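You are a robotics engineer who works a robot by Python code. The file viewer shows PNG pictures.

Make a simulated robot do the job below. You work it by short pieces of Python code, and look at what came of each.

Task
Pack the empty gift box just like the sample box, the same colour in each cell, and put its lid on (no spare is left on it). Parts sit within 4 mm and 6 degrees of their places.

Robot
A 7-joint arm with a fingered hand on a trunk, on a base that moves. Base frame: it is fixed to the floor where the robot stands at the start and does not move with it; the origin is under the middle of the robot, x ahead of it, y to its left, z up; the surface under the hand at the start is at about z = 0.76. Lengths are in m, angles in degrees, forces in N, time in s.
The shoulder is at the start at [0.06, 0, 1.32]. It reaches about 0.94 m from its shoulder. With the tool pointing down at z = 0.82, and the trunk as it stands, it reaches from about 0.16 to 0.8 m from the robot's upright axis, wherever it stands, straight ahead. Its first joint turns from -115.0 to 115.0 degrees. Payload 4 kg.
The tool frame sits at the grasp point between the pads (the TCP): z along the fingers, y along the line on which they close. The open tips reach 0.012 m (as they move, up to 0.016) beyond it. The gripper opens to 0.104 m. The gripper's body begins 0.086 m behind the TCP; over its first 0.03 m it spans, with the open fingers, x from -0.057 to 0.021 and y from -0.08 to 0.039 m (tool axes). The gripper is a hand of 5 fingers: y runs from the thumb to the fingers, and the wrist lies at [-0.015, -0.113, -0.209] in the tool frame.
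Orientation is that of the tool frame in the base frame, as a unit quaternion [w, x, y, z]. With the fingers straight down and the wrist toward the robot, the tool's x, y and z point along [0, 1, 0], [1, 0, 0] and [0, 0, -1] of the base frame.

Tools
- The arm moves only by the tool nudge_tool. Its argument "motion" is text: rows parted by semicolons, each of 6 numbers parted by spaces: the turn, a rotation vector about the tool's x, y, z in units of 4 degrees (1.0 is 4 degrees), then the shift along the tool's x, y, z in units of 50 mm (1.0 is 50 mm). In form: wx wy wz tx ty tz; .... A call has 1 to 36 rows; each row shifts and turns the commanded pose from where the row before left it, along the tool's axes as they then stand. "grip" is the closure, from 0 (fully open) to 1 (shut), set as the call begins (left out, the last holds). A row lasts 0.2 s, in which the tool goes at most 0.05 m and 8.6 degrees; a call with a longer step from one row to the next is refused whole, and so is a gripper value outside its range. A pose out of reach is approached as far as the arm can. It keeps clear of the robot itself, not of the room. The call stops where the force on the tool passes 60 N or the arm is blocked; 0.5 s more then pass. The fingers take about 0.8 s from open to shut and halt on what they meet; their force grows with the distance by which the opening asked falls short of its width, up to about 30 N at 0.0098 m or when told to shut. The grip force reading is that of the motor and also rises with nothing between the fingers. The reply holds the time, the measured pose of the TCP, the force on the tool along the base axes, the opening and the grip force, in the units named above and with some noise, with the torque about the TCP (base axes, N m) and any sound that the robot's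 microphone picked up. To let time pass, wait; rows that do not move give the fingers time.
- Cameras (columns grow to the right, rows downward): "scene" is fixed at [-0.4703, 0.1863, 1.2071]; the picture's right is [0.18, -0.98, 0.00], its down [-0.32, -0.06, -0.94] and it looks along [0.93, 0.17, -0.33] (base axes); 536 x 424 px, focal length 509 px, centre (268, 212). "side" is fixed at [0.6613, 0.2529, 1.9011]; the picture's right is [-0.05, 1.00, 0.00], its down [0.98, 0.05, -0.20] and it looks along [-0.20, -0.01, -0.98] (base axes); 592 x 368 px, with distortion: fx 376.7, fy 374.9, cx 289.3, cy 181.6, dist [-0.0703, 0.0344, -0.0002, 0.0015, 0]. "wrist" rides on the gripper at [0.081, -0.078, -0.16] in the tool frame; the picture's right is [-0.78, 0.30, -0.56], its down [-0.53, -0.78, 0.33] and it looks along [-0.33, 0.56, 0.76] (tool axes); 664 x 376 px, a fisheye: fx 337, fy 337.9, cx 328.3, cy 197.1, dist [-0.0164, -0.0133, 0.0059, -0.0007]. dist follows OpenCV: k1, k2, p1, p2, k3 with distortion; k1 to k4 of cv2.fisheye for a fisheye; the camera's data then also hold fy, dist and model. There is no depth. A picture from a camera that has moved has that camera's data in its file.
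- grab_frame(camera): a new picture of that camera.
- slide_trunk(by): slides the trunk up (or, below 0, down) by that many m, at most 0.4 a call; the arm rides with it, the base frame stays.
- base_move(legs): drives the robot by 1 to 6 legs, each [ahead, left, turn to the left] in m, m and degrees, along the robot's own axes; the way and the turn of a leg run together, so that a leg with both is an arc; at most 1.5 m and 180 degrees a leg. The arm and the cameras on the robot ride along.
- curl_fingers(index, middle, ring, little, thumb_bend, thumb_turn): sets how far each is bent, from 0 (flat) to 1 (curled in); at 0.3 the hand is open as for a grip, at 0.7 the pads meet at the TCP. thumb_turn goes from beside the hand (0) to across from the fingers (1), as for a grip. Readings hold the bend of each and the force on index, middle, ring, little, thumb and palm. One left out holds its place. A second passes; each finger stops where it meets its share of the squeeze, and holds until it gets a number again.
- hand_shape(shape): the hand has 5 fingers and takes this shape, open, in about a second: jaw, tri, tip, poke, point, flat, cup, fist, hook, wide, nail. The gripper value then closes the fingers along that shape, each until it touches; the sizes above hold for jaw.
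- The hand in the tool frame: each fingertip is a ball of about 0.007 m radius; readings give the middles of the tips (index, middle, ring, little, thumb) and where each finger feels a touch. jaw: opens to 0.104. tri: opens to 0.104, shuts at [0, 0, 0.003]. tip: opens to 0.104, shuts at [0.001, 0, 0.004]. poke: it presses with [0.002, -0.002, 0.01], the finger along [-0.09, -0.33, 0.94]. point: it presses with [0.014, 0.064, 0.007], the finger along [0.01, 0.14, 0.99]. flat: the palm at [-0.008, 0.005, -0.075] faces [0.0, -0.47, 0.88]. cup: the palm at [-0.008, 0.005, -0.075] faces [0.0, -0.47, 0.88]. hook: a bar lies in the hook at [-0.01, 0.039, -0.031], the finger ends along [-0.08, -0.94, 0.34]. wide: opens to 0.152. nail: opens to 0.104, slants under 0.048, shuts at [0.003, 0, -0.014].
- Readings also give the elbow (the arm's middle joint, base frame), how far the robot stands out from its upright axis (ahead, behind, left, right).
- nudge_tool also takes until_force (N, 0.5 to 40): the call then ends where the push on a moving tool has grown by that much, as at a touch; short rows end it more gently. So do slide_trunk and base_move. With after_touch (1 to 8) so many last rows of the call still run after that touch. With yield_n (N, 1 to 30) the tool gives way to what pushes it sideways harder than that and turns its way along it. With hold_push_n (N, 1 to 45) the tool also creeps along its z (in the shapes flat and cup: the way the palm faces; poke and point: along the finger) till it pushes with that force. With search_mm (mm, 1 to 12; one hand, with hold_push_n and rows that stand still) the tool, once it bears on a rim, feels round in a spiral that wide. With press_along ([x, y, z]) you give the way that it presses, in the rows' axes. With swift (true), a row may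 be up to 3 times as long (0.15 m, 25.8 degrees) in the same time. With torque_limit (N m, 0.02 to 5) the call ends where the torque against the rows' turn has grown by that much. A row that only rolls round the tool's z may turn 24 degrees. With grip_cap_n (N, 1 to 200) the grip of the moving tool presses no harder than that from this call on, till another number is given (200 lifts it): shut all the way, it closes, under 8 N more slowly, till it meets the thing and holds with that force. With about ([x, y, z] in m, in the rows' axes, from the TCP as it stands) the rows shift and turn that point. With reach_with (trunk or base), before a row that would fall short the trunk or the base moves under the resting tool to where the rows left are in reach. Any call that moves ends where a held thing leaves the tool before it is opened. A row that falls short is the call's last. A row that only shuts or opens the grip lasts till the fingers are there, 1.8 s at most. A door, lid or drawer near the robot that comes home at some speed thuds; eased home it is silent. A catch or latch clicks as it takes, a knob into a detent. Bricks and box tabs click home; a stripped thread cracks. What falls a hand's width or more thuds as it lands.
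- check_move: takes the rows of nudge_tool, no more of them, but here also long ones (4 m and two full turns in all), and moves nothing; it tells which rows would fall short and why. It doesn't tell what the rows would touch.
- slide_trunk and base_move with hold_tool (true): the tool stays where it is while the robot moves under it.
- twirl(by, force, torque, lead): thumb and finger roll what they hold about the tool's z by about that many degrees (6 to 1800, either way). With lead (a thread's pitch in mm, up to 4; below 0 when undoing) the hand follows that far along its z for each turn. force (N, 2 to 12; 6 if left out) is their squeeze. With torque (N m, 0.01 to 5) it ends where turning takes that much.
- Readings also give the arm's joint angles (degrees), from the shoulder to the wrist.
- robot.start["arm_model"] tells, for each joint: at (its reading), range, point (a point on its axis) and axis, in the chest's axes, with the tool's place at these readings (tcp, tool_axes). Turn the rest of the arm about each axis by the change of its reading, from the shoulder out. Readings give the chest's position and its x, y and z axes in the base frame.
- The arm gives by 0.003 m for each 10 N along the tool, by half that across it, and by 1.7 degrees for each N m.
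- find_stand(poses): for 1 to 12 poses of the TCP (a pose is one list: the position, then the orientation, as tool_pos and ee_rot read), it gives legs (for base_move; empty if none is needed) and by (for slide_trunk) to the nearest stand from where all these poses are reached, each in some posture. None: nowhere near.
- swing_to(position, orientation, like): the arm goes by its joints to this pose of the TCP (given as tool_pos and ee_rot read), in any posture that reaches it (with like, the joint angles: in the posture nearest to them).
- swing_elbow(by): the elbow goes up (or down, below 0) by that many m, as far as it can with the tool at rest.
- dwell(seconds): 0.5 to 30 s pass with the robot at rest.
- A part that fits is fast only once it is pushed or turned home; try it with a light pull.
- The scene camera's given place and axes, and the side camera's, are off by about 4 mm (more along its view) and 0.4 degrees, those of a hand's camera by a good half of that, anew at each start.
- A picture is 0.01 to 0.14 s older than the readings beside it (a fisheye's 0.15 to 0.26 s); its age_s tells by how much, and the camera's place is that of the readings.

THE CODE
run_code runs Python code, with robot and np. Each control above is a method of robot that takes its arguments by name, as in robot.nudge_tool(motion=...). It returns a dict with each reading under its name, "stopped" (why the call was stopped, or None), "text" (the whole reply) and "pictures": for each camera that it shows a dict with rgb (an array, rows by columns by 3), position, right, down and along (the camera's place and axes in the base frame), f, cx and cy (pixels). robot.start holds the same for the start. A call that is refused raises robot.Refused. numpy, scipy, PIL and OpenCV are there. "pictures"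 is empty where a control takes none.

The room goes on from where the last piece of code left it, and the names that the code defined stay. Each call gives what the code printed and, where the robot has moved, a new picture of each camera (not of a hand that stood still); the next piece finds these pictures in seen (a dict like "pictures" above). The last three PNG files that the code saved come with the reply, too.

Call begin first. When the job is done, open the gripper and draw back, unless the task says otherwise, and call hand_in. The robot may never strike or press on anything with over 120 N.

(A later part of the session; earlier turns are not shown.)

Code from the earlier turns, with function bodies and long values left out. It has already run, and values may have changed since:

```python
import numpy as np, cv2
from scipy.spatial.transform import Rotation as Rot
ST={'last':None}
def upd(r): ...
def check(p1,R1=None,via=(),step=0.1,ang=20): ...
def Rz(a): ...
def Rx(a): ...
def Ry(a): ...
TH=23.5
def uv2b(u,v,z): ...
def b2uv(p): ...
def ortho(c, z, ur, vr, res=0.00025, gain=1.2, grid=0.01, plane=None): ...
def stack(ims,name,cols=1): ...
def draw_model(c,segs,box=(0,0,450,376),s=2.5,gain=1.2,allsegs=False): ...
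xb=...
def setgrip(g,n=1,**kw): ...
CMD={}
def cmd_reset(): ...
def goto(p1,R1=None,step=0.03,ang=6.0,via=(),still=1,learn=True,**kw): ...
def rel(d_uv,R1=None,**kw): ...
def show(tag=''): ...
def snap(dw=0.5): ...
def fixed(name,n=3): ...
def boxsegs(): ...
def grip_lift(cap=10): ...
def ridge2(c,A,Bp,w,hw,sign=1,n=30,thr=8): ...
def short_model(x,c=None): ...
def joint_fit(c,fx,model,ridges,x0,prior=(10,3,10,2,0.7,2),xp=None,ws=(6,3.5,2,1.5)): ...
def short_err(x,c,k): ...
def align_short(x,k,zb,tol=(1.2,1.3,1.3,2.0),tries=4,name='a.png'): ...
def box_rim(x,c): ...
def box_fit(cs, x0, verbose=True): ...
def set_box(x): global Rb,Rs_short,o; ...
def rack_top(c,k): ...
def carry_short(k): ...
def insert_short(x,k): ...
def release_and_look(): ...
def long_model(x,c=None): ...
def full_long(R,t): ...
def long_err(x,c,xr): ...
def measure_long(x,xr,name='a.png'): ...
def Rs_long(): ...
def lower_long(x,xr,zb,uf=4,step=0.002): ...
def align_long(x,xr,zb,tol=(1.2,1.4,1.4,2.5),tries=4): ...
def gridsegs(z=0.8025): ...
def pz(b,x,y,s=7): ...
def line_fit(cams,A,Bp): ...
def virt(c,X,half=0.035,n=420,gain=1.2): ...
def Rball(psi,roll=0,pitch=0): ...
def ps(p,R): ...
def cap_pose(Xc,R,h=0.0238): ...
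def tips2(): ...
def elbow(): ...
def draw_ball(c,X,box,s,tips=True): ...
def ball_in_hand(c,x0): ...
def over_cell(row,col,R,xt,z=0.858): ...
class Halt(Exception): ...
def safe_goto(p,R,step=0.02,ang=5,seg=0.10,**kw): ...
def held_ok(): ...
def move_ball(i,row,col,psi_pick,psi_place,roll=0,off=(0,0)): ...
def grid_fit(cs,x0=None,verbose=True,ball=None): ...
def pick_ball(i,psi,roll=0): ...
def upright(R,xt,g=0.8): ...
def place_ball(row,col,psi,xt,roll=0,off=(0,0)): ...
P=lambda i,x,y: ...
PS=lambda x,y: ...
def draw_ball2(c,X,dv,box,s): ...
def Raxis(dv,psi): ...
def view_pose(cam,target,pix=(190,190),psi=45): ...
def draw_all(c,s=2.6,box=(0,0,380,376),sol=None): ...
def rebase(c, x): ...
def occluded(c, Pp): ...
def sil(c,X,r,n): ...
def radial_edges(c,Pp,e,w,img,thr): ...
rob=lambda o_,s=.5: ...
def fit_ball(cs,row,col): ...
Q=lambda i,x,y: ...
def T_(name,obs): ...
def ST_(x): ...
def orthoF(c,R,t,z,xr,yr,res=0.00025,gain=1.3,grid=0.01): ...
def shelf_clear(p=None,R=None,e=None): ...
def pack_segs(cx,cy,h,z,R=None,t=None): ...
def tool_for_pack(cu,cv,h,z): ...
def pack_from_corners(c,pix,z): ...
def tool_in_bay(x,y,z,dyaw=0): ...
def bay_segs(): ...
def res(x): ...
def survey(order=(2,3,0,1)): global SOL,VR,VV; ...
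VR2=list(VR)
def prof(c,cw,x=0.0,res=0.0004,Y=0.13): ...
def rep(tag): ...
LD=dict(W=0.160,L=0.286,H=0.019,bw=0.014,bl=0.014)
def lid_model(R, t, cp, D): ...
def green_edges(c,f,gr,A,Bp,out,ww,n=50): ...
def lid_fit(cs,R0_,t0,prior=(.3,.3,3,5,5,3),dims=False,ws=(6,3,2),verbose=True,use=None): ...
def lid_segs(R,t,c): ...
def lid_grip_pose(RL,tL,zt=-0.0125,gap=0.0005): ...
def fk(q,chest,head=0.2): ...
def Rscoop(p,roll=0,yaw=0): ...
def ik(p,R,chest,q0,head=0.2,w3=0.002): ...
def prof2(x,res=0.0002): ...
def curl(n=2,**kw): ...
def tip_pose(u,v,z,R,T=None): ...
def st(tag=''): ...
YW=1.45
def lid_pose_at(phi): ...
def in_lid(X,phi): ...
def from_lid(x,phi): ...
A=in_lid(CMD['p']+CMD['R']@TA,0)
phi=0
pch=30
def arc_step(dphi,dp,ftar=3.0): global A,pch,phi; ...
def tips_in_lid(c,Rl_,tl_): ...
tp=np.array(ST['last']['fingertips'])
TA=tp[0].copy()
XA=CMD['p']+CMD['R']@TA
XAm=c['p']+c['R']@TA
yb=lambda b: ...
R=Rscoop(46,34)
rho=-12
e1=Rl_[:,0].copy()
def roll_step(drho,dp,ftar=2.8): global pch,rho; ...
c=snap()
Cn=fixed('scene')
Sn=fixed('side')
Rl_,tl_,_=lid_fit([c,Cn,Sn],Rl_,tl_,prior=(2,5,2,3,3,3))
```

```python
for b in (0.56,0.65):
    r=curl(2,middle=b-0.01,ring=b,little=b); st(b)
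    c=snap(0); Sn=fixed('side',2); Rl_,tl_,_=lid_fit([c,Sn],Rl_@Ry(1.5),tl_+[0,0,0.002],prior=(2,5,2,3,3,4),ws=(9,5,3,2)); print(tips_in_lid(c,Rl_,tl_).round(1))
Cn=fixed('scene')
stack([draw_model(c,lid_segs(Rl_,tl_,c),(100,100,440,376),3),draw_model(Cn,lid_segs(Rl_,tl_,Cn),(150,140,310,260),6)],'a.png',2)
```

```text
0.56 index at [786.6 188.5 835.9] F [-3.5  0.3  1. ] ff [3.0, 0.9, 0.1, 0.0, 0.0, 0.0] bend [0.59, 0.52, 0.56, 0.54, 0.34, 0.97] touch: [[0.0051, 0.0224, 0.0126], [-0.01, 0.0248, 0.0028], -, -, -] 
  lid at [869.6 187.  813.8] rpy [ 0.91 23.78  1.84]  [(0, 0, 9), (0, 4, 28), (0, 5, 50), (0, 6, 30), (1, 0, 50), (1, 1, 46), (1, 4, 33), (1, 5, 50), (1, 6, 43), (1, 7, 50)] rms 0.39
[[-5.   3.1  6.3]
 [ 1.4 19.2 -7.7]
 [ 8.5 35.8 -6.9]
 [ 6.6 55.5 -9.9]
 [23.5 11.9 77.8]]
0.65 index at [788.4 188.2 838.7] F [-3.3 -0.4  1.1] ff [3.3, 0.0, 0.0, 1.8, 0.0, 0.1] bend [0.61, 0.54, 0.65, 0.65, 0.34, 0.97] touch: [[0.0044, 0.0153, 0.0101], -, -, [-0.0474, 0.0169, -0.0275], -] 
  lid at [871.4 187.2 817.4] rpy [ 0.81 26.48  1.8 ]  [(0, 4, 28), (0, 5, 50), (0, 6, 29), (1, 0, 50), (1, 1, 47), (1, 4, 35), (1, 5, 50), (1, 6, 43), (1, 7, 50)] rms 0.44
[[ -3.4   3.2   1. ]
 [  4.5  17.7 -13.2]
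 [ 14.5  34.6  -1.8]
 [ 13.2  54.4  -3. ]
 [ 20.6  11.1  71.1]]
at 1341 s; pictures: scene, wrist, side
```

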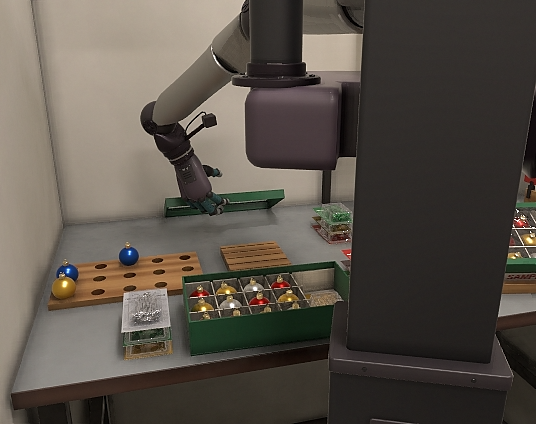

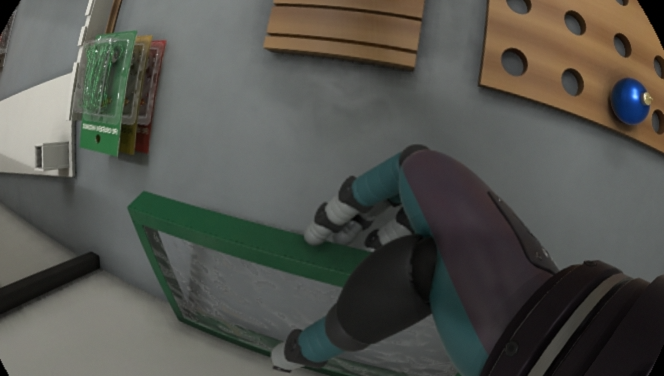

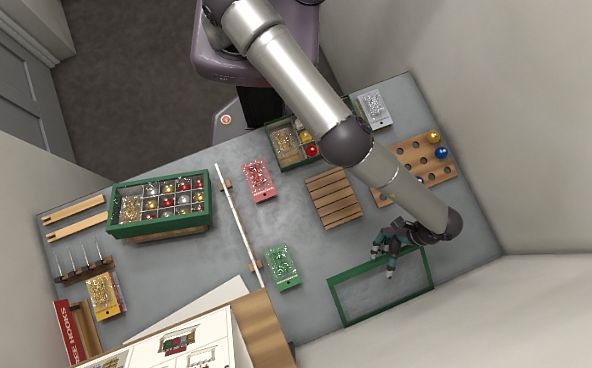

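```python
def look(tag='',dphi=0,ws=(9,5,3,2)):
    global c,Rl_,tl_,Sn
    c=snap(0); Sn=fixed('side',2); Rl_,tl_,_=lid_fit([c,Sn],Rl_@Ry(dphi),tl_+[0,0,0.0014*dphi],prior=(2,5,2,3,3,4),ws=ws); print(tips_in_lid(c,Rl_,tl_).round(1).tolist())
r=curl(2,index=0.5); st('index off'); look()
r=curl(2,little=0.55,middle=0.54); st('little off'); look()
T=np.array(ST['last']['fingertips'][2]); X=CMD['p']+CMD['R']@T
way=[]
for t in np.linspace(0,1,7)[1:]:
    R=Rscoop(pch+t*6,rho*(1-t)); way.append((X-R@T+t*Rl_@np.array([0.002,0,0]),R))
r=goto(*way[-1],via=way[:-1],step=0.003,ang=2,still=2,learn=False); pch+=6; rho=0; st('level'); look()
Cn=fixed('scene')
stack([draw_model(c,lid_segs(Rl_,tl_,c),(100,100,440,376),3),draw_model(Cn,lid_segs(Rl_,tl_,Cn),(150,140,310,260),6)],'a.png',2)
```

```text
index off index at [778.7 187.8 827.8] F [-0.  -0.1 -0.2] ff [0.1, 0.0, 0.1, 0.2, 0.1, 0.0] bend [0.5, 0.54, 0.65, 0.67, 0.34, 0.97]  
  lid at [872.4 187.1 819.6] rpy [ 0.84 28.23  1.82]  [(0, 4, 29), (0, 5, 48), (0, 6, 29), (1, 0, 50), (1, 1, 47), (1, 4, 36), (1, 5, 50), (1, 6, 43), (1, 7, 50)] rms 0.41
[[-6.3, 2.7, -17.5], [6.6, 18.0, -16.8], [16.2, 34.8, -5.0], [14.5, 55.1, -4.7], [20.2, 11.1, 68.0]]
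little off index at [776.9 191.1 825.6] F [-0.1  0.2 -0.1] ff [0.0, 0.1, 0.0, 0.1, 0.0, 0.0] bend [0.5, 0.54, 0.65, 0.55, 0.34, 0.97]  
  lid at [870.3 187.  817.7] rpy [ 1.03 26.15  1.98]  [(0, 4, 30), (0, 5, 50), (0, 6, 29), (1, 0, 49), (1, 1, 46), (1, 4, 34), (1, 5, 50), (1, 6, 43), (1, 7, 50)] rms 0.40
[[-7.1, 6.4, -14.4], [5.0, 19.9, -12.5], [16.4, 35.1, -0.2], [10.8, 54.8, -14.6], [23.0, 11.5, 72.6]]
level index at [796.  185.5 809.7] F [ 0. -0. -0.] ff [0.1, 0.0, 0.0, 0.0, 0.0, 0.0] bend [0.5, 0.54, 0.65, 0.55, 0.34, 0.97]  
  lid at [870.2 184.2 815.2] rpy [ 0.34 26.43  2.23]  [(0, 0, 11), (0, 1, 37), (0, 4, 26), (0, 5, 48), (0, 6, 31), (1, 0, 50), (1, 1, 50), (1, 4, 40), (1, 5, 50), (1, 6, 44), (1, 7, 49)] rms 0.42
[[16.3, 4.7, -18.4], [18.3, 21.9, -13.0], [18.3, 38.3, 2.7], [3.2, 53.8, -9.8], [33.0, 8.9, 72.2]]
at 1350 s; pictures: scene, wrist, side
```

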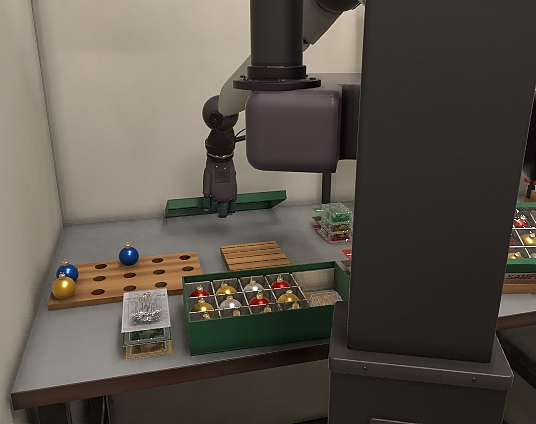

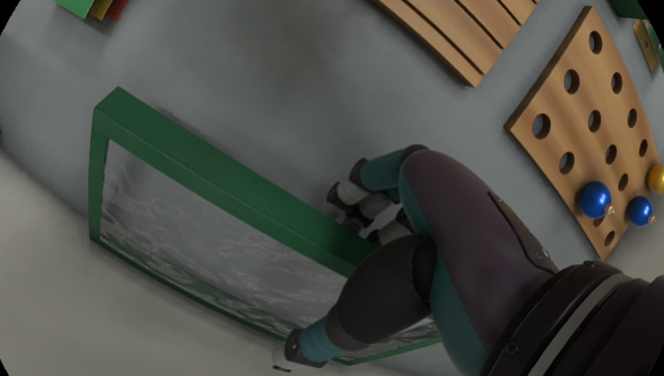

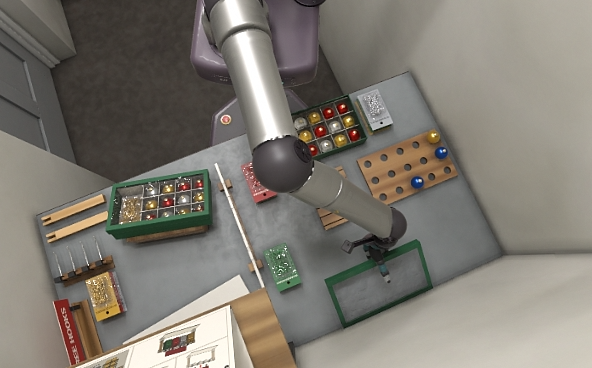

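```python
r=curl(2,index=0.68,middle=0.68); st('index up'); look(dphi=1)
PHI=30; VLID=b2uv(tl_)[1]+0.002
T=np.array(ST['last']['fingertips'][0]); X0=CMD['p']+CMD['R']@T; x0=in_lid(X0,27.5); print(x0*1000)
X1=from_lid([0.024,x0[1],0.007],PHI); way=[]
for t in np.linspace(0,1,5)[1:]:
    R=Rscoop(pch+t*(66-pch),0,YW*t); way.append((X0+(X1-X0)*t-R@T,R))
r=goto(*way[-1],via=way[:-1],step=0.002,ang=1.5,still=2,learn=False,until_force=3); pch=66; st('pitched'); look(dphi=2); elbow()
Cn=fixed('scene')
stack([draw_model(c,lid_segs(Rl_,tl_,c),(100,100,440,376),3),draw_model(Cn,lid_segs(Rl_,tl_,Cn),(150,140,310,260),6)],'a.png',2)
```

```text
index up index at [809.3 184.6 827.1] F [-0.1  0.1  0. ] ff [0.1, 0.0, 0.1, 0.0, 0.0, 0.0] bend [0.67, 0.68, 0.65, 0.55, 0.34, 0.97]  
  lid at [871.6 183.7 816.6] rpy [ 0.14 27.94  1.85]  [(0, 1, 38), (0, 4, 22), (0, 5, 50), (0, 6, 32), (1, 0, 47), (1, 1, 50), (1, 4, 42), (1, 5, 50), (1, 6, 45), (1, 7, 50)] rms 0.43
[[20.3, 3.5, -0.4], [21.7, 20.7, 1.3], [17.8, 37.9, -0.8], [3.0, 53.4, -13.8], [30.9, 8.6, 69.0]]
[17.0664  2.8585 -1.6864]
pitched index at [822.1 185.5 837.1] F [-0.1  0.1 -0. ] ff [0.0, 0.1, 0.0, 0.1, 0.0, 0.0] bend [0.67, 0.68, 0.65, 0.55, 0.34, 0.97]  
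  lid at [875.3 184.4 820.2] rpy [-0.13 31.26  1.39]  [(0, 1, 16), (0, 5, 47), (0, 6, 33), (1, 0, 43), (1, 1, 50), (1, 4, 45), (1, 5, 50), (1, 6, 47), (1, 7, 49)] rms 0.36
[[26.3, 2.5, 6.2], [26.4, 19.9, 6.7], [22.9, 37.1, 3.1], [12.1, 52.0, -13.8], [15.9, 9.0, 74.3]]
  elbow [0.553 0.04  1.322] [-24.1, 80.9, 27.9, 76.8, -107.9, 27.0, -80.6]
at 1356 s; pictures: scene, wrist, side
```

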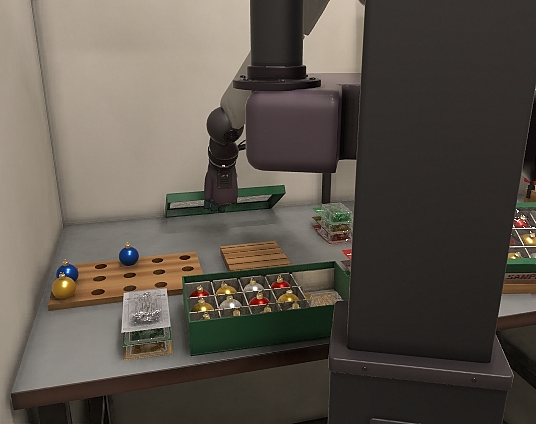

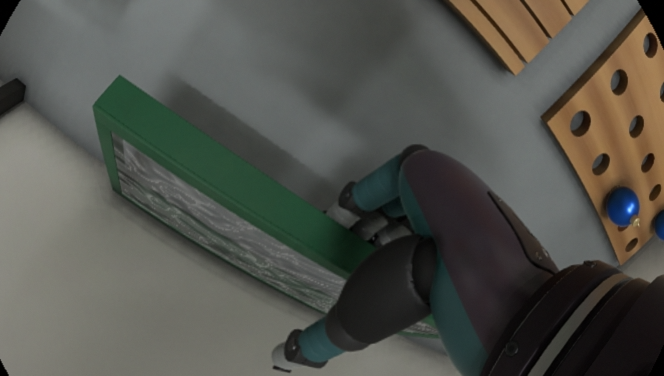

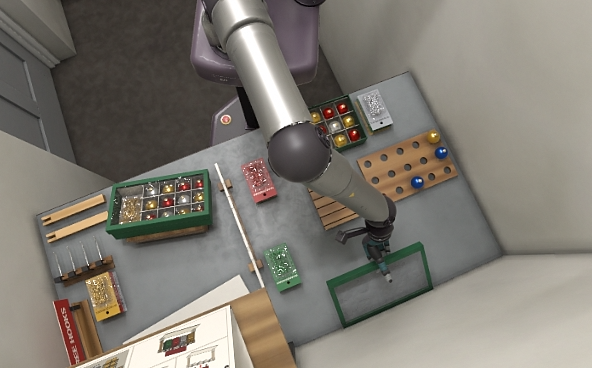

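```python
T=np.array(ST['last']['fingertips'][0]); X0=CMD['p']+CMD['R']@T; X1=X0+Rl_@np.array([-0.001,0,0.003]); way=[]
for t in np.linspace(0,1,4)[1:]:
    R=Rscoop(pch+t*(77-pch),0,YW); way.append((X0+(X1-X0)*t-R@T,R))
r=goto(*way[-1],via=way[:-1],step=0.002,ang=1.5,still=2,learn=False,until_force=3); pch=77; st('pitched'); look()
print(ST['last']['text'].split('shape')[1][:20])
setgrip(1.0,8,grip_cap_n=7); st('grip'); print(ST['last']['fingertips'],ST['last']['gripper_force']); look()
Cn=fixed('scene')
stack([draw_model(c,lid_segs(Rl_,tl_,c),(100,100,440,376),3),draw_model(Cn,lid_segs(Rl_,tl_,Cn),(150,140,310,260),6)],'a.png',2)
```

```text
pitched index at [824.7 184.2 839.8] F [0.  0.4 0.2] ff [0.0, 0.1, 0.0, 0.0, 0.0, 0.0] bend [0.67, 0.68, 0.65, 0.55, 0.34, 0.97]  
  lid at [874.7 183.6 822.6] rpy [ 0.55 30.71  1.46]  [(0, 4, 6), (0, 5, 49), (0, 6, 21), (1, 0, 48), (1, 1, 50), (1, 4, 47), (1, 5, 50), (1, 6, 49), (1, 7, 49)] rms 0.35
[[28.4, 2.8, 10.0], [28.6, 20.3, 10.3], [25.8, 37.4, 6.0], [18.2, 52.1, -12.8], [6.1, 10.1, 75.1]]
: fingers
bend: [0.6
grip index at [826.5 184.  848.9] F [-0.1  0.   0.2] ff [4.7, 1.7, 1.2, 0.9, 8.2, 0.0] bend [0.71, 0.71, 0.72, 0.71, 0.66, 1.0] touch: [[0.0079, 0.0072, -0.0237], [-0.0108, -0.0039, 0.0052], [-0.027, -0.0053, 0.0028], [-0.0459, 0.0055, -0.0244], [-0.0001, -0.008, -0.0012]] 
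[[0.0068, 0.001, 0.004], [-0.0112, 0.0019, 0.0035], [-0.0273, -0.0003, -0.0002], [-0.0429, 0.0047, -0.0118], [0.0001, -0.0134, 0.0029]] 7.5
  lid at [875.3 184.4 825.8] rpy [ 0.87 33.23  1.3 ]  [(0, 5, 44), (0, 6, 30), (1, 0, 47), (1, 1, 50), (1, 4, 45), (1, 5, 50), (1, 6, 46), (1, 7, 49)] rms 0.37
[[26.5, 1.6, 13.3], [26.4, 19.6, 12.1], [22.1, 35.7, 12.7], [12.9, 51.2, 3.9], [20.6, 8.5, 26.4]]
at 1362 s; pictures: scene, wrist, side
```

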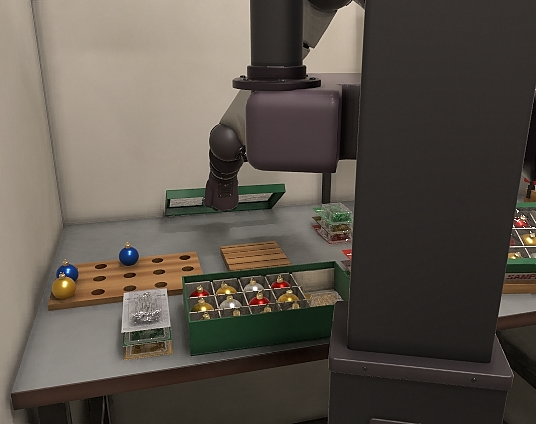

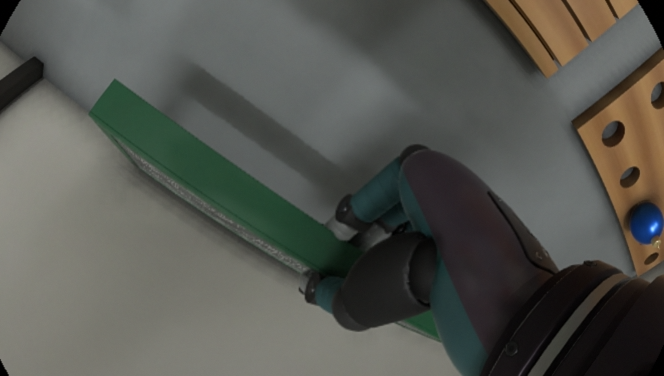

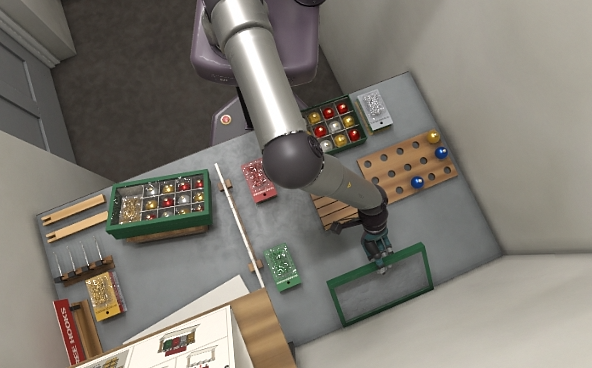

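```python
LRt=c['R'].T@Rl_; Ltt=c['R'].T@(tl_-c['p'])
def lid_in_hand(cams=('side','scene'),prior=(2,3,2,3,3,3),ws=(6,3,2),dw=0.5,use=None):
    global c,Rl_,tl_,LRt,Ltt,CS
    c=snap(dw); CS=[c]+[fixed(k,2) for k in cams]; Rl_,tl_,_=lid_fit(CS,c['R']@LRt,c['p']+c['R']@Ltt,prior=prior,ws=ws,use=use)
    LRt=c['R'].T@Rl_; Ltt=c['R'].T@(tl_-c['p']); print('   in hand',(Ltt*1000).round(1),Rot.from_matrix(LRt@(Rscoop(90).T@Rz(TH)).T).as_rotvec(degrees=True).round(1))
r=rel([-0.012,0,0.015],step=0.002,until_force=3,still=2); st('lift'); lid_in_hand()
if not r['stopped']:
    r=rel([-0.05,0,0.0],Rscoop(95,0,0),step=0.004,ang=1.5,still=2); st('turn'); lid_in_hand()
    r=upd(robot.dwell(seconds=4)); st('later'); lid_in_hand(); elbow()
stack([draw_model(CS[1],lid_segs(Rl_,tl_,CS[1]),(300,200,460,340),6),draw_model(CS[2],lid_segs(Rl_,tl_,CS[2]),(150,130,310,270),6)],'a.png',2)
```

```text
(pose off from command by [4.0305 0.2257 2.3332] )
lift index at [814.  185.1 865.2] F [-0.1  0.2 -0.2] ff [5.2, 1.9, 0.7, 0.0, 7.4, 0.0] bend [0.71, 0.71, 0.71, 0.71, 0.66, 1.0] touch: [[0.0078, 0.0078, -0.0243], [-0.0105, -0.0033, 0.006], [-0.0267, -0.0037, 0.0033], -, [-0.0008, -0.0081, -0.0023]] 
  lid at [862.8 183.8 839.5] rpy [ 1.51 33.96  0.96]  [(0, 5, 49), (0, 6, 26), (1, 0, 11), (1, 1, 50), (1, 4, 46), (1, 5, 50), (1, 6, 46), (1, 7, 50), (2, 4, 23)] rms 0.47
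   in hand [ 9.4 14.5 56.7] [-20.4   0.7   1.4]
turn index at [765.1 184.2 864.9] F [-0.2 -0.2 -0.8] ff [5.2, 1.8, 0.5, 0.2, 7.0, 0.0] bend [0.71, 0.71, 0.72, 0.71, 0.66, 1.0] touch: [[0.0062, -0.0034, 0.0051], [-0.0104, -0.0026, 0.0054], [-0.0268, -0.0044, 0.0028], [-0.0453, 0.0056, -0.024], [-0.0003, -0.0084, -0.0021]] 
  lid at [818.9 183.9 854.9] rpy [ 1.22 14.83 -0.12]  [(0, 1, 13), (0, 4, 23), (0, 5, 48), (1, 0, 45), (1, 1, 50), (1, 4, 42), (1, 5, 50), (1, 6, 45), (1, 7, 49), (2, 0, 27), (2, 1, 46), (2, 3, 37), (2, 4, 33), (2, 5, 26), (2, 6, 18)] rms 0.53
   in hand [ 7.6 16.5 56.8] [-20.1   0.6   1.3]
later index at [764.7 183.4 864.4] F [ 0.2 -0.1 -0.3] ff [5.3, 1.8, 0.5, 0.3, 7.1, 0.0] bend [0.71, 0.71, 0.72, 0.71, 0.67, 1.0] touch: [[0.0077, 0.0069, -0.0238], [-0.0096, -0.003, 0.0058], [-0.0274, -0.0055, 0.0026], [-0.0447, 0.0047, -0.0241], [-0.0004, -0.0139, -0.0175]] 
  lid at [819.1 183.9 854.6] rpy [ 1.22 14.92 -0.03]  [(0, 1, 14), (0, 4, 21), (0, 5, 50), (1, 0, 45), (1, 1, 50), (1, 4, 45), (1, 5, 50), (1, 6, 45), (1, 7, 48), (2, 0, 24), (2, 1, 47), (2, 3, 37), (2, 4, 33), (2, 5, 25), (2, 6, 16)] rms 0.52
   in hand [ 7.5 16.7 57. ] [-20.2   0.5   1.3]
  elbow [0.559 0.037 1.269] [-23.9, 90.0, 28.2, 92.6, -164.0, 65.1, -31.3]
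at 1373 s; pictures: scene, wrist, side, a.png
```

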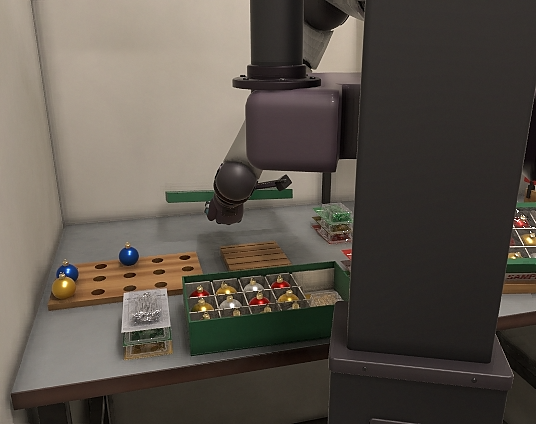

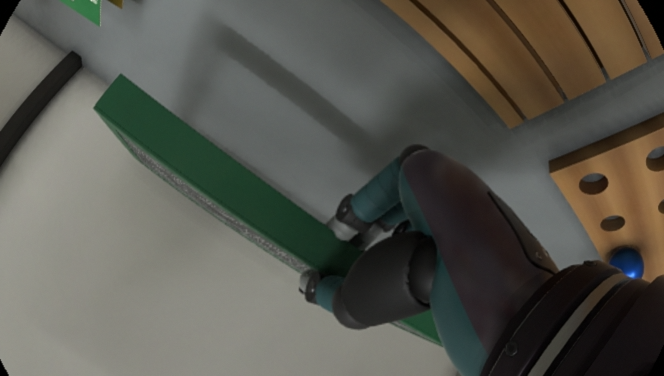

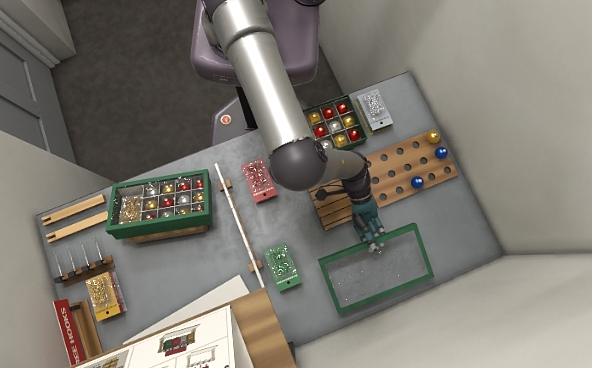

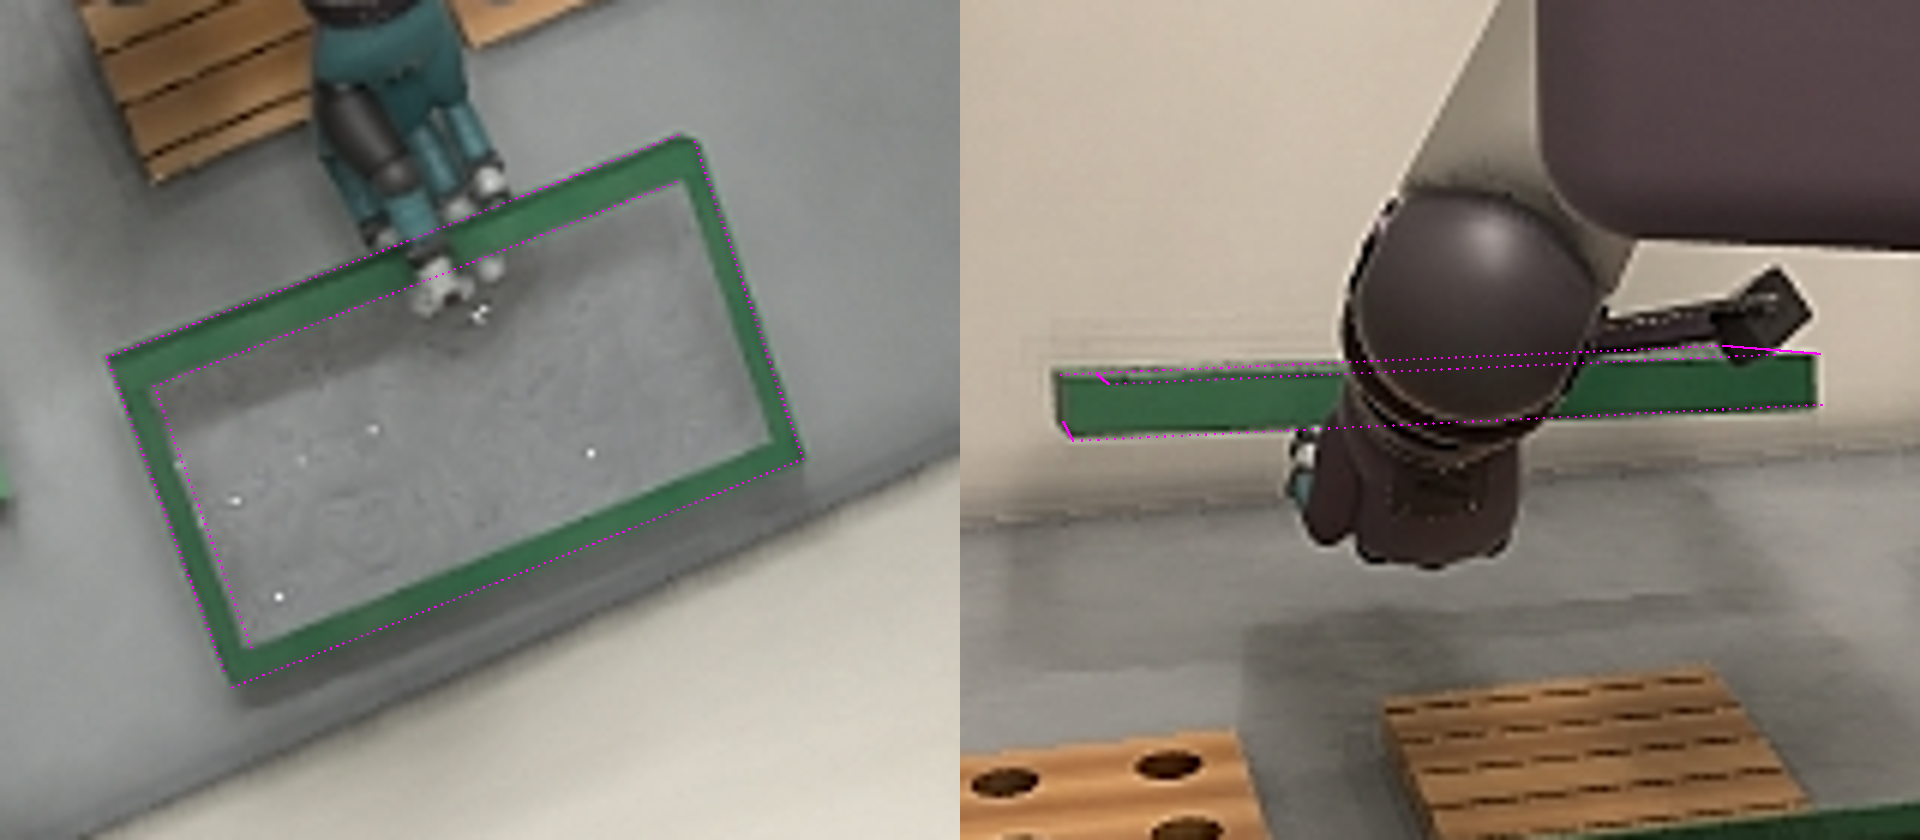

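```python
def tool_for_lid(Rl,tl): R=Rl@LRt.T; return tl-R@Ltt,R
VLID=0.188
Rl,tl=lid_pose_at(32); p,R=tool_for_lid(Rl,tl+Rz(TH)@np.array([-0.005,0,0.008])); r=goto(p,R,step=0.005,ang=2,until_force=3); st()
r=rel([0,0,-0.007],step=0.0015,until_force=2.2,still=1); st('down')
r=curl(2,thumb_bend=0.3); st('thumb off'); r=curl(1,ring=0.62,little=0.55,index=0.68,middle=0.68)
T=np.array(ST['last']['fingertips'][0]); X0=CMD['p']+CMD['R']@T; x0=in_lid(X0,32); print(x0*1000); vv=b2uv(X0)[1]
way=[(from_lid([0.020,x0[1],0.0],22)-Rscoop(60)@T,Rscoop(60)),(from_lid([0.013,x0[1],-0.007],12)-Rscoop(42)@T,Rscoop(42)),(uv2b(0.783,vv,0.773)-Rscoop(28,-8)@T,Rscoop(28,-8))]
r=goto(*way[-1],via=way[:-1],step=0.004,ang=2,until_force=3,still=1); st('low')
r=rel([-0.02,0,0],step=0.002,until_force=3,still=1); st('off')
c=snap(0); Sn=fixed('side',2); RL,tL,_=lid_fit([c,Sn],Rz(TH+1),uv2b(0.855,0.186,0.7803),prior=(2,3,3,8,5,3),ws=(14,8,4,2))
```

```text
index at [821.1 184.2 852.6] F [0.6 0.9 0.2] ff [5.3, 1.7, 0.5, 0.5, 7.1, 0.1] bend [0.71, 0.71, 0.72, 0.71, 0.67, 1.0] touch: [[0.0082, 0.0062, -0.0232], [-0.0098, -0.0028, 0.0055], [-0.0271, -0.0044, 0.0031], -, [0.0008, -0.014, -0.0172]] 
down index at [821.8 184.9 848.3] F [ 0.   0.1 -0.3] ff [5.3, 1.7, 0.5, 0.4, 7.2, 0.0] bend [0.71, 0.71, 0.72, 0.71, 0.67, 1.0] touch: [[0.0076, 0.0071, -0.0243], [-0.0097, -0.003, 0.0059], [-0.0273, -0.0043, 0.0031], [-0.0454, 0.006, -0.0237], [0.0, -0.0138, -0.0163]] 
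thumb off index at [821.8 185.  848. ] F [-0.  -0.2 -0. ] ff [0.3, 0.0, 0.0, 0.0, 0.0, 0.1] bend [0.7, 0.71, 0.72, 0.71, 0.33, 1.0]  
[23.6553  0.8102  6.0633]
low index at [782.4 186.4 773.3] F [ 0.2 -0.4  0.1] ff [0.1, 0.1, 0.0, 0.0, 0.0, 0.0] bend [0.68, 0.69, 0.62, 0.55, 0.33, 1.0]  
off index at [761.4 186.  772.4] F [ 0.7 -0.2 -0.4] ff [0.0, 0.1, 0.0, 0.0, 0.0, 0.0] bend [0.68, 0.69, 0.62, 0.55, 0.35, 1.0]  
  lid at [842.1 181.1 790.5] rpy [1.21 7.35 1.08]  [(0, 1, 6), (0, 4, 22), (0, 5, 39), (0, 6, 30), (1, 1, 50), (1, 4, 26), (1, 5, 50), (1, 6, 9), (1, 7, 50)] rms 0.36
at 1391 s; pictures: scene, wrist, side
```

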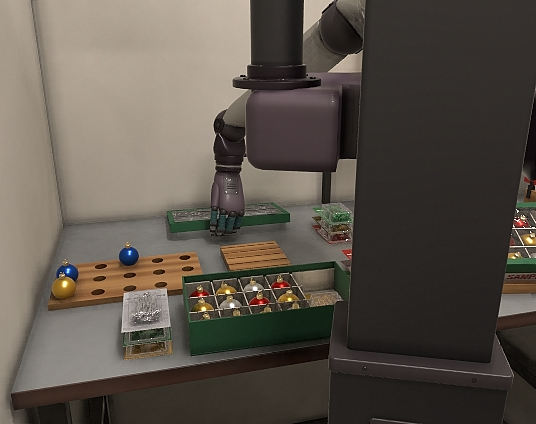

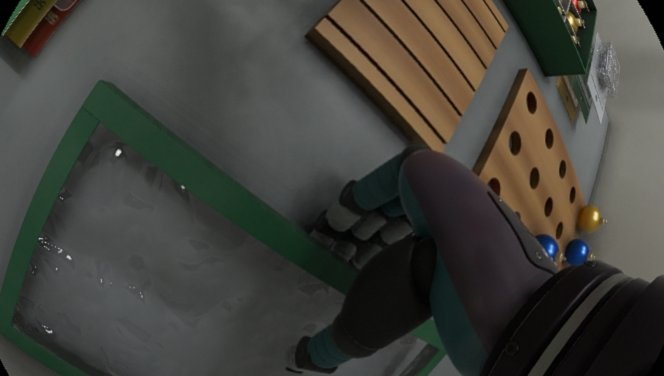

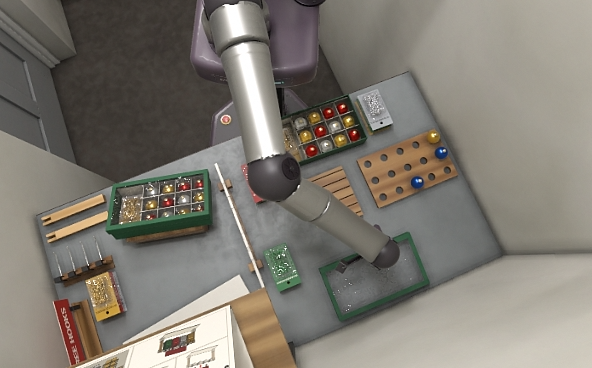

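```python
T=np.array(ST['last']['fingertips'][0]); R=Rscoop(12,-4); p=uv2b(0.738,0.186,0.7725)-R@T; print(check(p,R,step=0.01,ang=3).split('\n')[0])
r=goto(p,R,step=0.002,ang=1,until_force=3,still=2); st('steep'); elbow()
c=snap(0); Sn=fixed('side',2); RL,tL,_=lid_fit([c,Sn],RL@Ry(-4),tL+Rz(TH)@np.array([-0.012,0,-0.005]),prior=(2,5,3,10,5,6),ws=(16,10,5,2))
```

```text
every row is in reach
steep index at [739.2 185.  772.8] F [ 0.1  0.2 -0.2] ff [0.0, 0.0, 0.0, 0.1, 0.0, 0.0] bend [0.68, 0.68, 0.62, 0.55, 0.33, 1.0]  
  elbow [0.546 0.046 1.186] [-25.3, 103.7, 51.0, 29.4, -46.5, 80.7, -158.8]
  lid at [831.9 183.8 780. ] rpy [0.85 0.17 1.08]  [(0, 1, 7), (0, 4, 21), (0, 5, 30), (1, 1, 50), (1, 4, 25), (1, 5, 50), (1, 6, 16), (1, 7, 46)] rms 0.41
at 1395 s; pictures: scene, wrist, side
```

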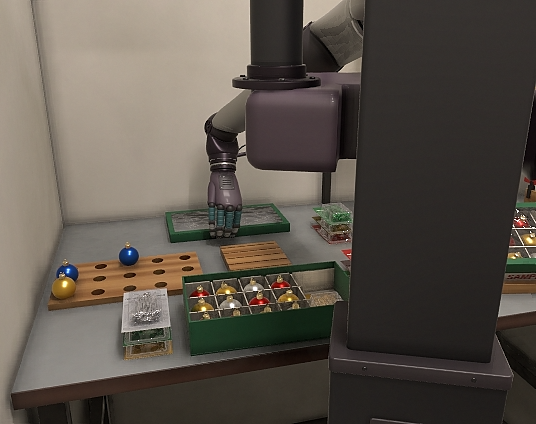

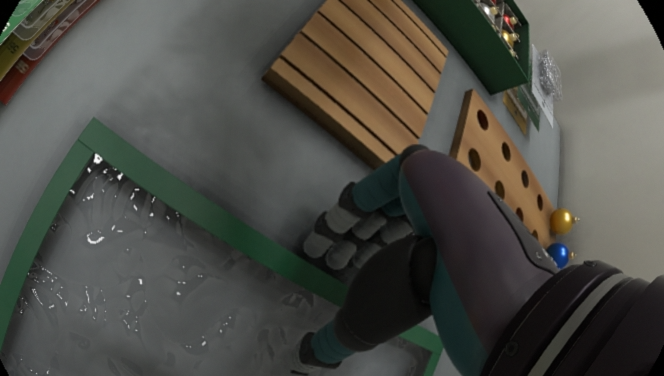

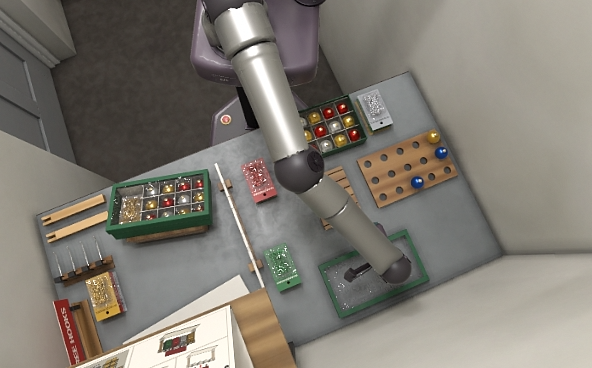

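```python
def base_to(u,v):
    r=ST['last']; x,y,h=r['robot x, y, heading']; d=Rz(-h)@(uv2b(u,v,0)-[x,y,0]); r=upd(robot.base_move(legs=[[float(d[0]),float(d[1]),0]])); cmd_reset()
    print('  base at',b2uv(np.r_[r['robot x, y, heading'][:2],0]).round(3),r['robot x, y, heading'][2],'chest z',r['chest position'][2],r['stopped']); 
    if r['stopped']: raise Halt('base: '+r['stopped'])
try:
    r=curl(1,index=0.65,middle=0.63,ring=0.6,little=0.6); TA=np.array([0.006,0.0135,0.0035])
    R=Rscoop(28,-8); r=goto(tip_pose(0.742,0.184,0.7725,R),R,step=0.003,ang=2,until_force=2.5); st()
    r=goto(tip_pose(0.7745,0.184,0.7725,R),R,step=0.003,until_force=2.5); st('pushed')
    rel([-0.008,0,0],step=0.004); rel([0,0,0.04],step=0.01)
    c=snap(); Sn=fixed('side',2); RL,tL,_=lid_fit([c,Sn],Rz(TH+1),uv2b(0.861,0.184,0.7803),prior=(.01,.01,3,5,5,.01))
    safe_goto(uv2b(0.78,0.19,0.87),Rscoop(77),ang=4); elbow()
    safe_goto(uv2b(0.60,0.30,0.93),Rscoop(85),ang=4); elbow()
    base_to(-0.08,-0.08); show(); elbow()
    print(check(uv2b(0.27,0.18,0.79),Rscoop(70),via=[(uv2b(0.28,0.18,0.93),Rscoop(90)),(uv2b(0.28,0.18,0.87),Rscoop(95))],step=0.02,ang=5))
except Halt as e: print('HALT',e)
```

```text
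index at [743.1 184.9 772.5] F [ 0.3  0.3 -0.3] ff [0.1, 0.0, 0.0, 0.1, 0.0, 0.0] bend [0.65, 0.63, 0.6, 0.6, 0.34, 1.0]  
pushed index at [775.4 184.2 770.8] F [-0.5  0.2  0.2] ff [0.1, 0.1, 0.1, 0.0, 0.0, 0.0] bend [0.65, 0.63, 0.6, 0.6, 0.34, 1.0]  
  lid at [861.9 185.1 780.3] rpy [ 0.   -0.    1.45]  [(0, 0, 13), (0, 1, 12), (0, 4, 25), (0, 5, 50), (0, 6, 30), (1, 0, 50), (1, 1, 50), (1, 4, 11), (1, 5, 50), (1, 7, 46)] rms 0.52
  elbow [0.547 0.057 1.343] [-26.9, 77.9, 24.3, 91.1, -140.2, 38.8, -42.2]
  elbow [0.521 0.161 1.353] [-45.3, 76.2, 34.6, 110.9, -133.7, 72.8, -26.8]
  base at [-0.082 -0.079  0.   ] 0.1 chest z 1.2704 None
 uvz [368.1719 164.1025 929.7   ] F(uvz) [-0.7 -0.7 -0.4] w 0.0582 gf 0.0 ff [0.0, 0.1, 0.0, 0.0, 0.0, 0.0] stop None
  elbow [0.29  0.026 1.353] [-45.3, 76.3, 34.7, 110.9, -133.8, 72.8, -26.8]
every row is in reach
fingertips at the last pose, as now bent (base frame): [[0.177, 0.267, 0.775], [0.17, 0.282, 0.773], [0.158, 0.295, 0.77], [0.141, 0.305, 0.772], [0.191, 0.29, 0.844]]
at 1414 s; pictures: scene, wrist, side
```

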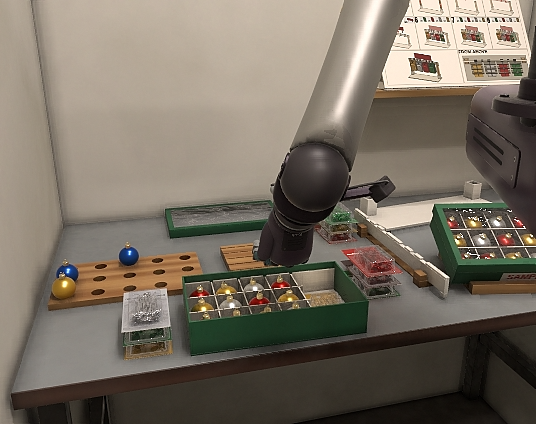

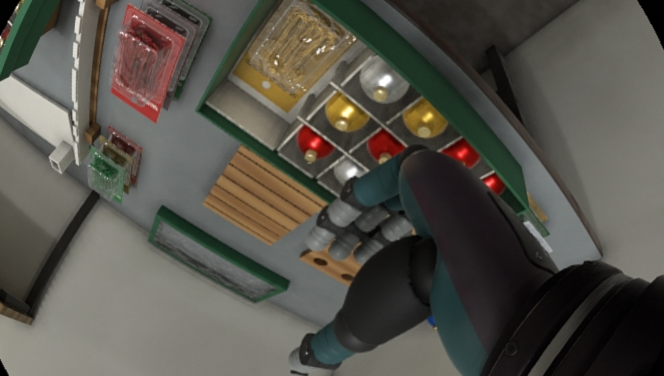

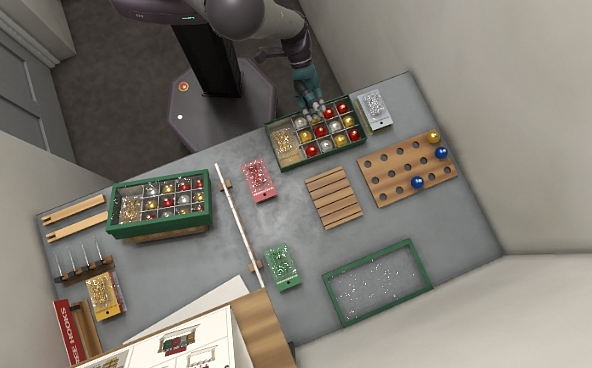

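```python
try:
    safe_goto(uv2b(0.26,0.18,0.93),Rscoop(90),ang=4); safe_goto(uv2b(0.26,0.18,0.87),Rscoop(92),ang=4); elbow()
    c=snap(); Cn=fixed('scene'); Sn=fixed('side'); grid_fit([c]); box_fit([c],xb); box_fit([Sn],xb); box_fit([Cn],xb); print(xb[:3])
    stack([ortho(k,0.7605,(0.24,0.34),(0.0,0.36),res=0.0004,grid=0.02) for k in (c,Cn,VR2[2])],'a.png',1)
    safe_goto(uv2b(0.36,0.18,0.96),Rscoop(60),ang=5); elbow()
    print(check(uv2b(0.45,0.18,0.92),Rball(60),via=[(uv2b(0.42,0.18,0.96),Rscoop(25,0,-40)),(uv2b(0.44,0.18,0.96),Rball(100))],step=0.03,ang=8))
except Halt as e: print('HALT',e)
```

```text
elbow [0.248 0.118 1.253] [-62.2, 90.9, 33.5, 107.4, -132.3, 90.9, -12.5]
  grid u 378.3 v 179.5 yaw -0.30 [50, 53, 15, 14] rms 0.23
  box u 380.0 v 178.8 yaw -0.46 [17, 40] rms 0.26
Traceback (most recent call last):
  File "code155", line 3, in <module>
    c=snap(); Cn=fixed('scene'); Sn=fixed('side'); grid_fit([c]); box_fit([c],xb); box_fit([Sn],xb); box_fit([Cn],xb); print(xb[:3])
                                                                                   ~~~~~~~^^^^^^^^^
ValueError: need at least one array to concatenate
at 1419 s; pictures: scene, wrist, side
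```

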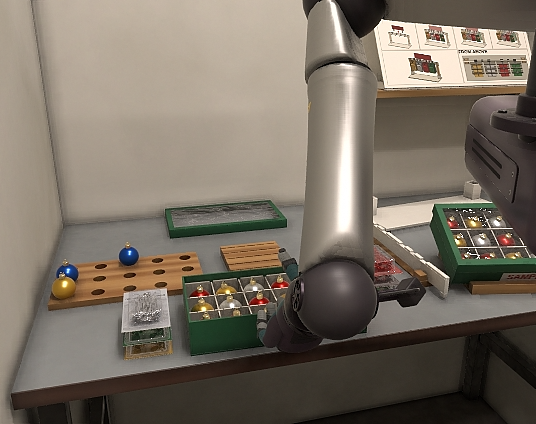

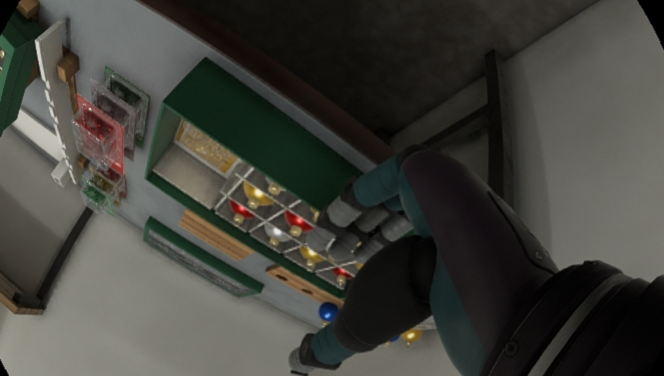

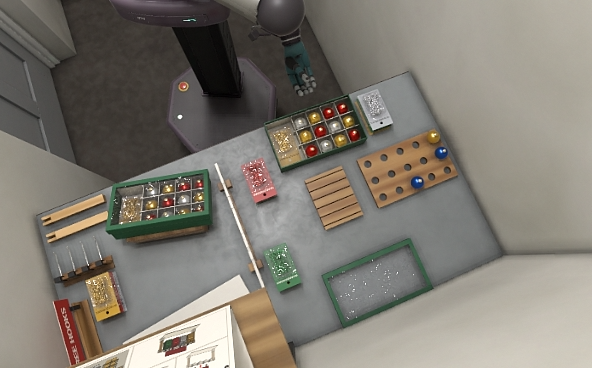

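```python
CFL=c; SN0=Sn; CN0=Cn
stack([ortho(k,0.7605,(0.24,0.34),(0.0,0.36),res=0.0004,grid=0.02) for k in (c,Cn,VR2[2])],'a.png',1)
try:
    safe_goto(uv2b(0.36,0.18,0.96),Rscoop(60),ang=5); elbow()
    for p,R in [(uv2b(0.42,0.18,0.96),Rscoop(25,0,-40)),(uv2b(0.44,0.18,0.96),Rball(100)),(uv2b(0.45,0.18,0.92),Rball(60))]:
        safe_goto(p,R,ang=6); elbow()
    upd(robot.hand_shape(shape='tip')); setgrip(0.78,4); show()
except Halt as e: print('HALT',e)
```

```text
elbow [ 0.281 -0.043  1.419] [-33.9, 63.2, 47.2, 109.6, -100.4, 52.2, -58.8]
  elbow [ 0.315 -0.112  1.346] [-21.3, 77.4, 60.8, 77.1, -56.5, 62.4, -78.4]
  elbow [ 0.303 -0.208  1.302] [-5.5, 83.8, 66.5, 80.3, -44.7, 44.1, -61.4]
  elbow [ 0.295 -0.114  1.405] [-20.9, 66.2, 33.3, 92.8, -40.7, 1.3, -13.6]
 uvz [450.0945 178.9689 919.1   ] F(uvz) [-0.1 -0.6 -0.4] w 0.023 gf 0.1 ff [0.0, 0.0, 0.0, 0.1, 0.1, 0.1] stop None
at 1432 s; pictures: scene, wrist, side, a.png
```

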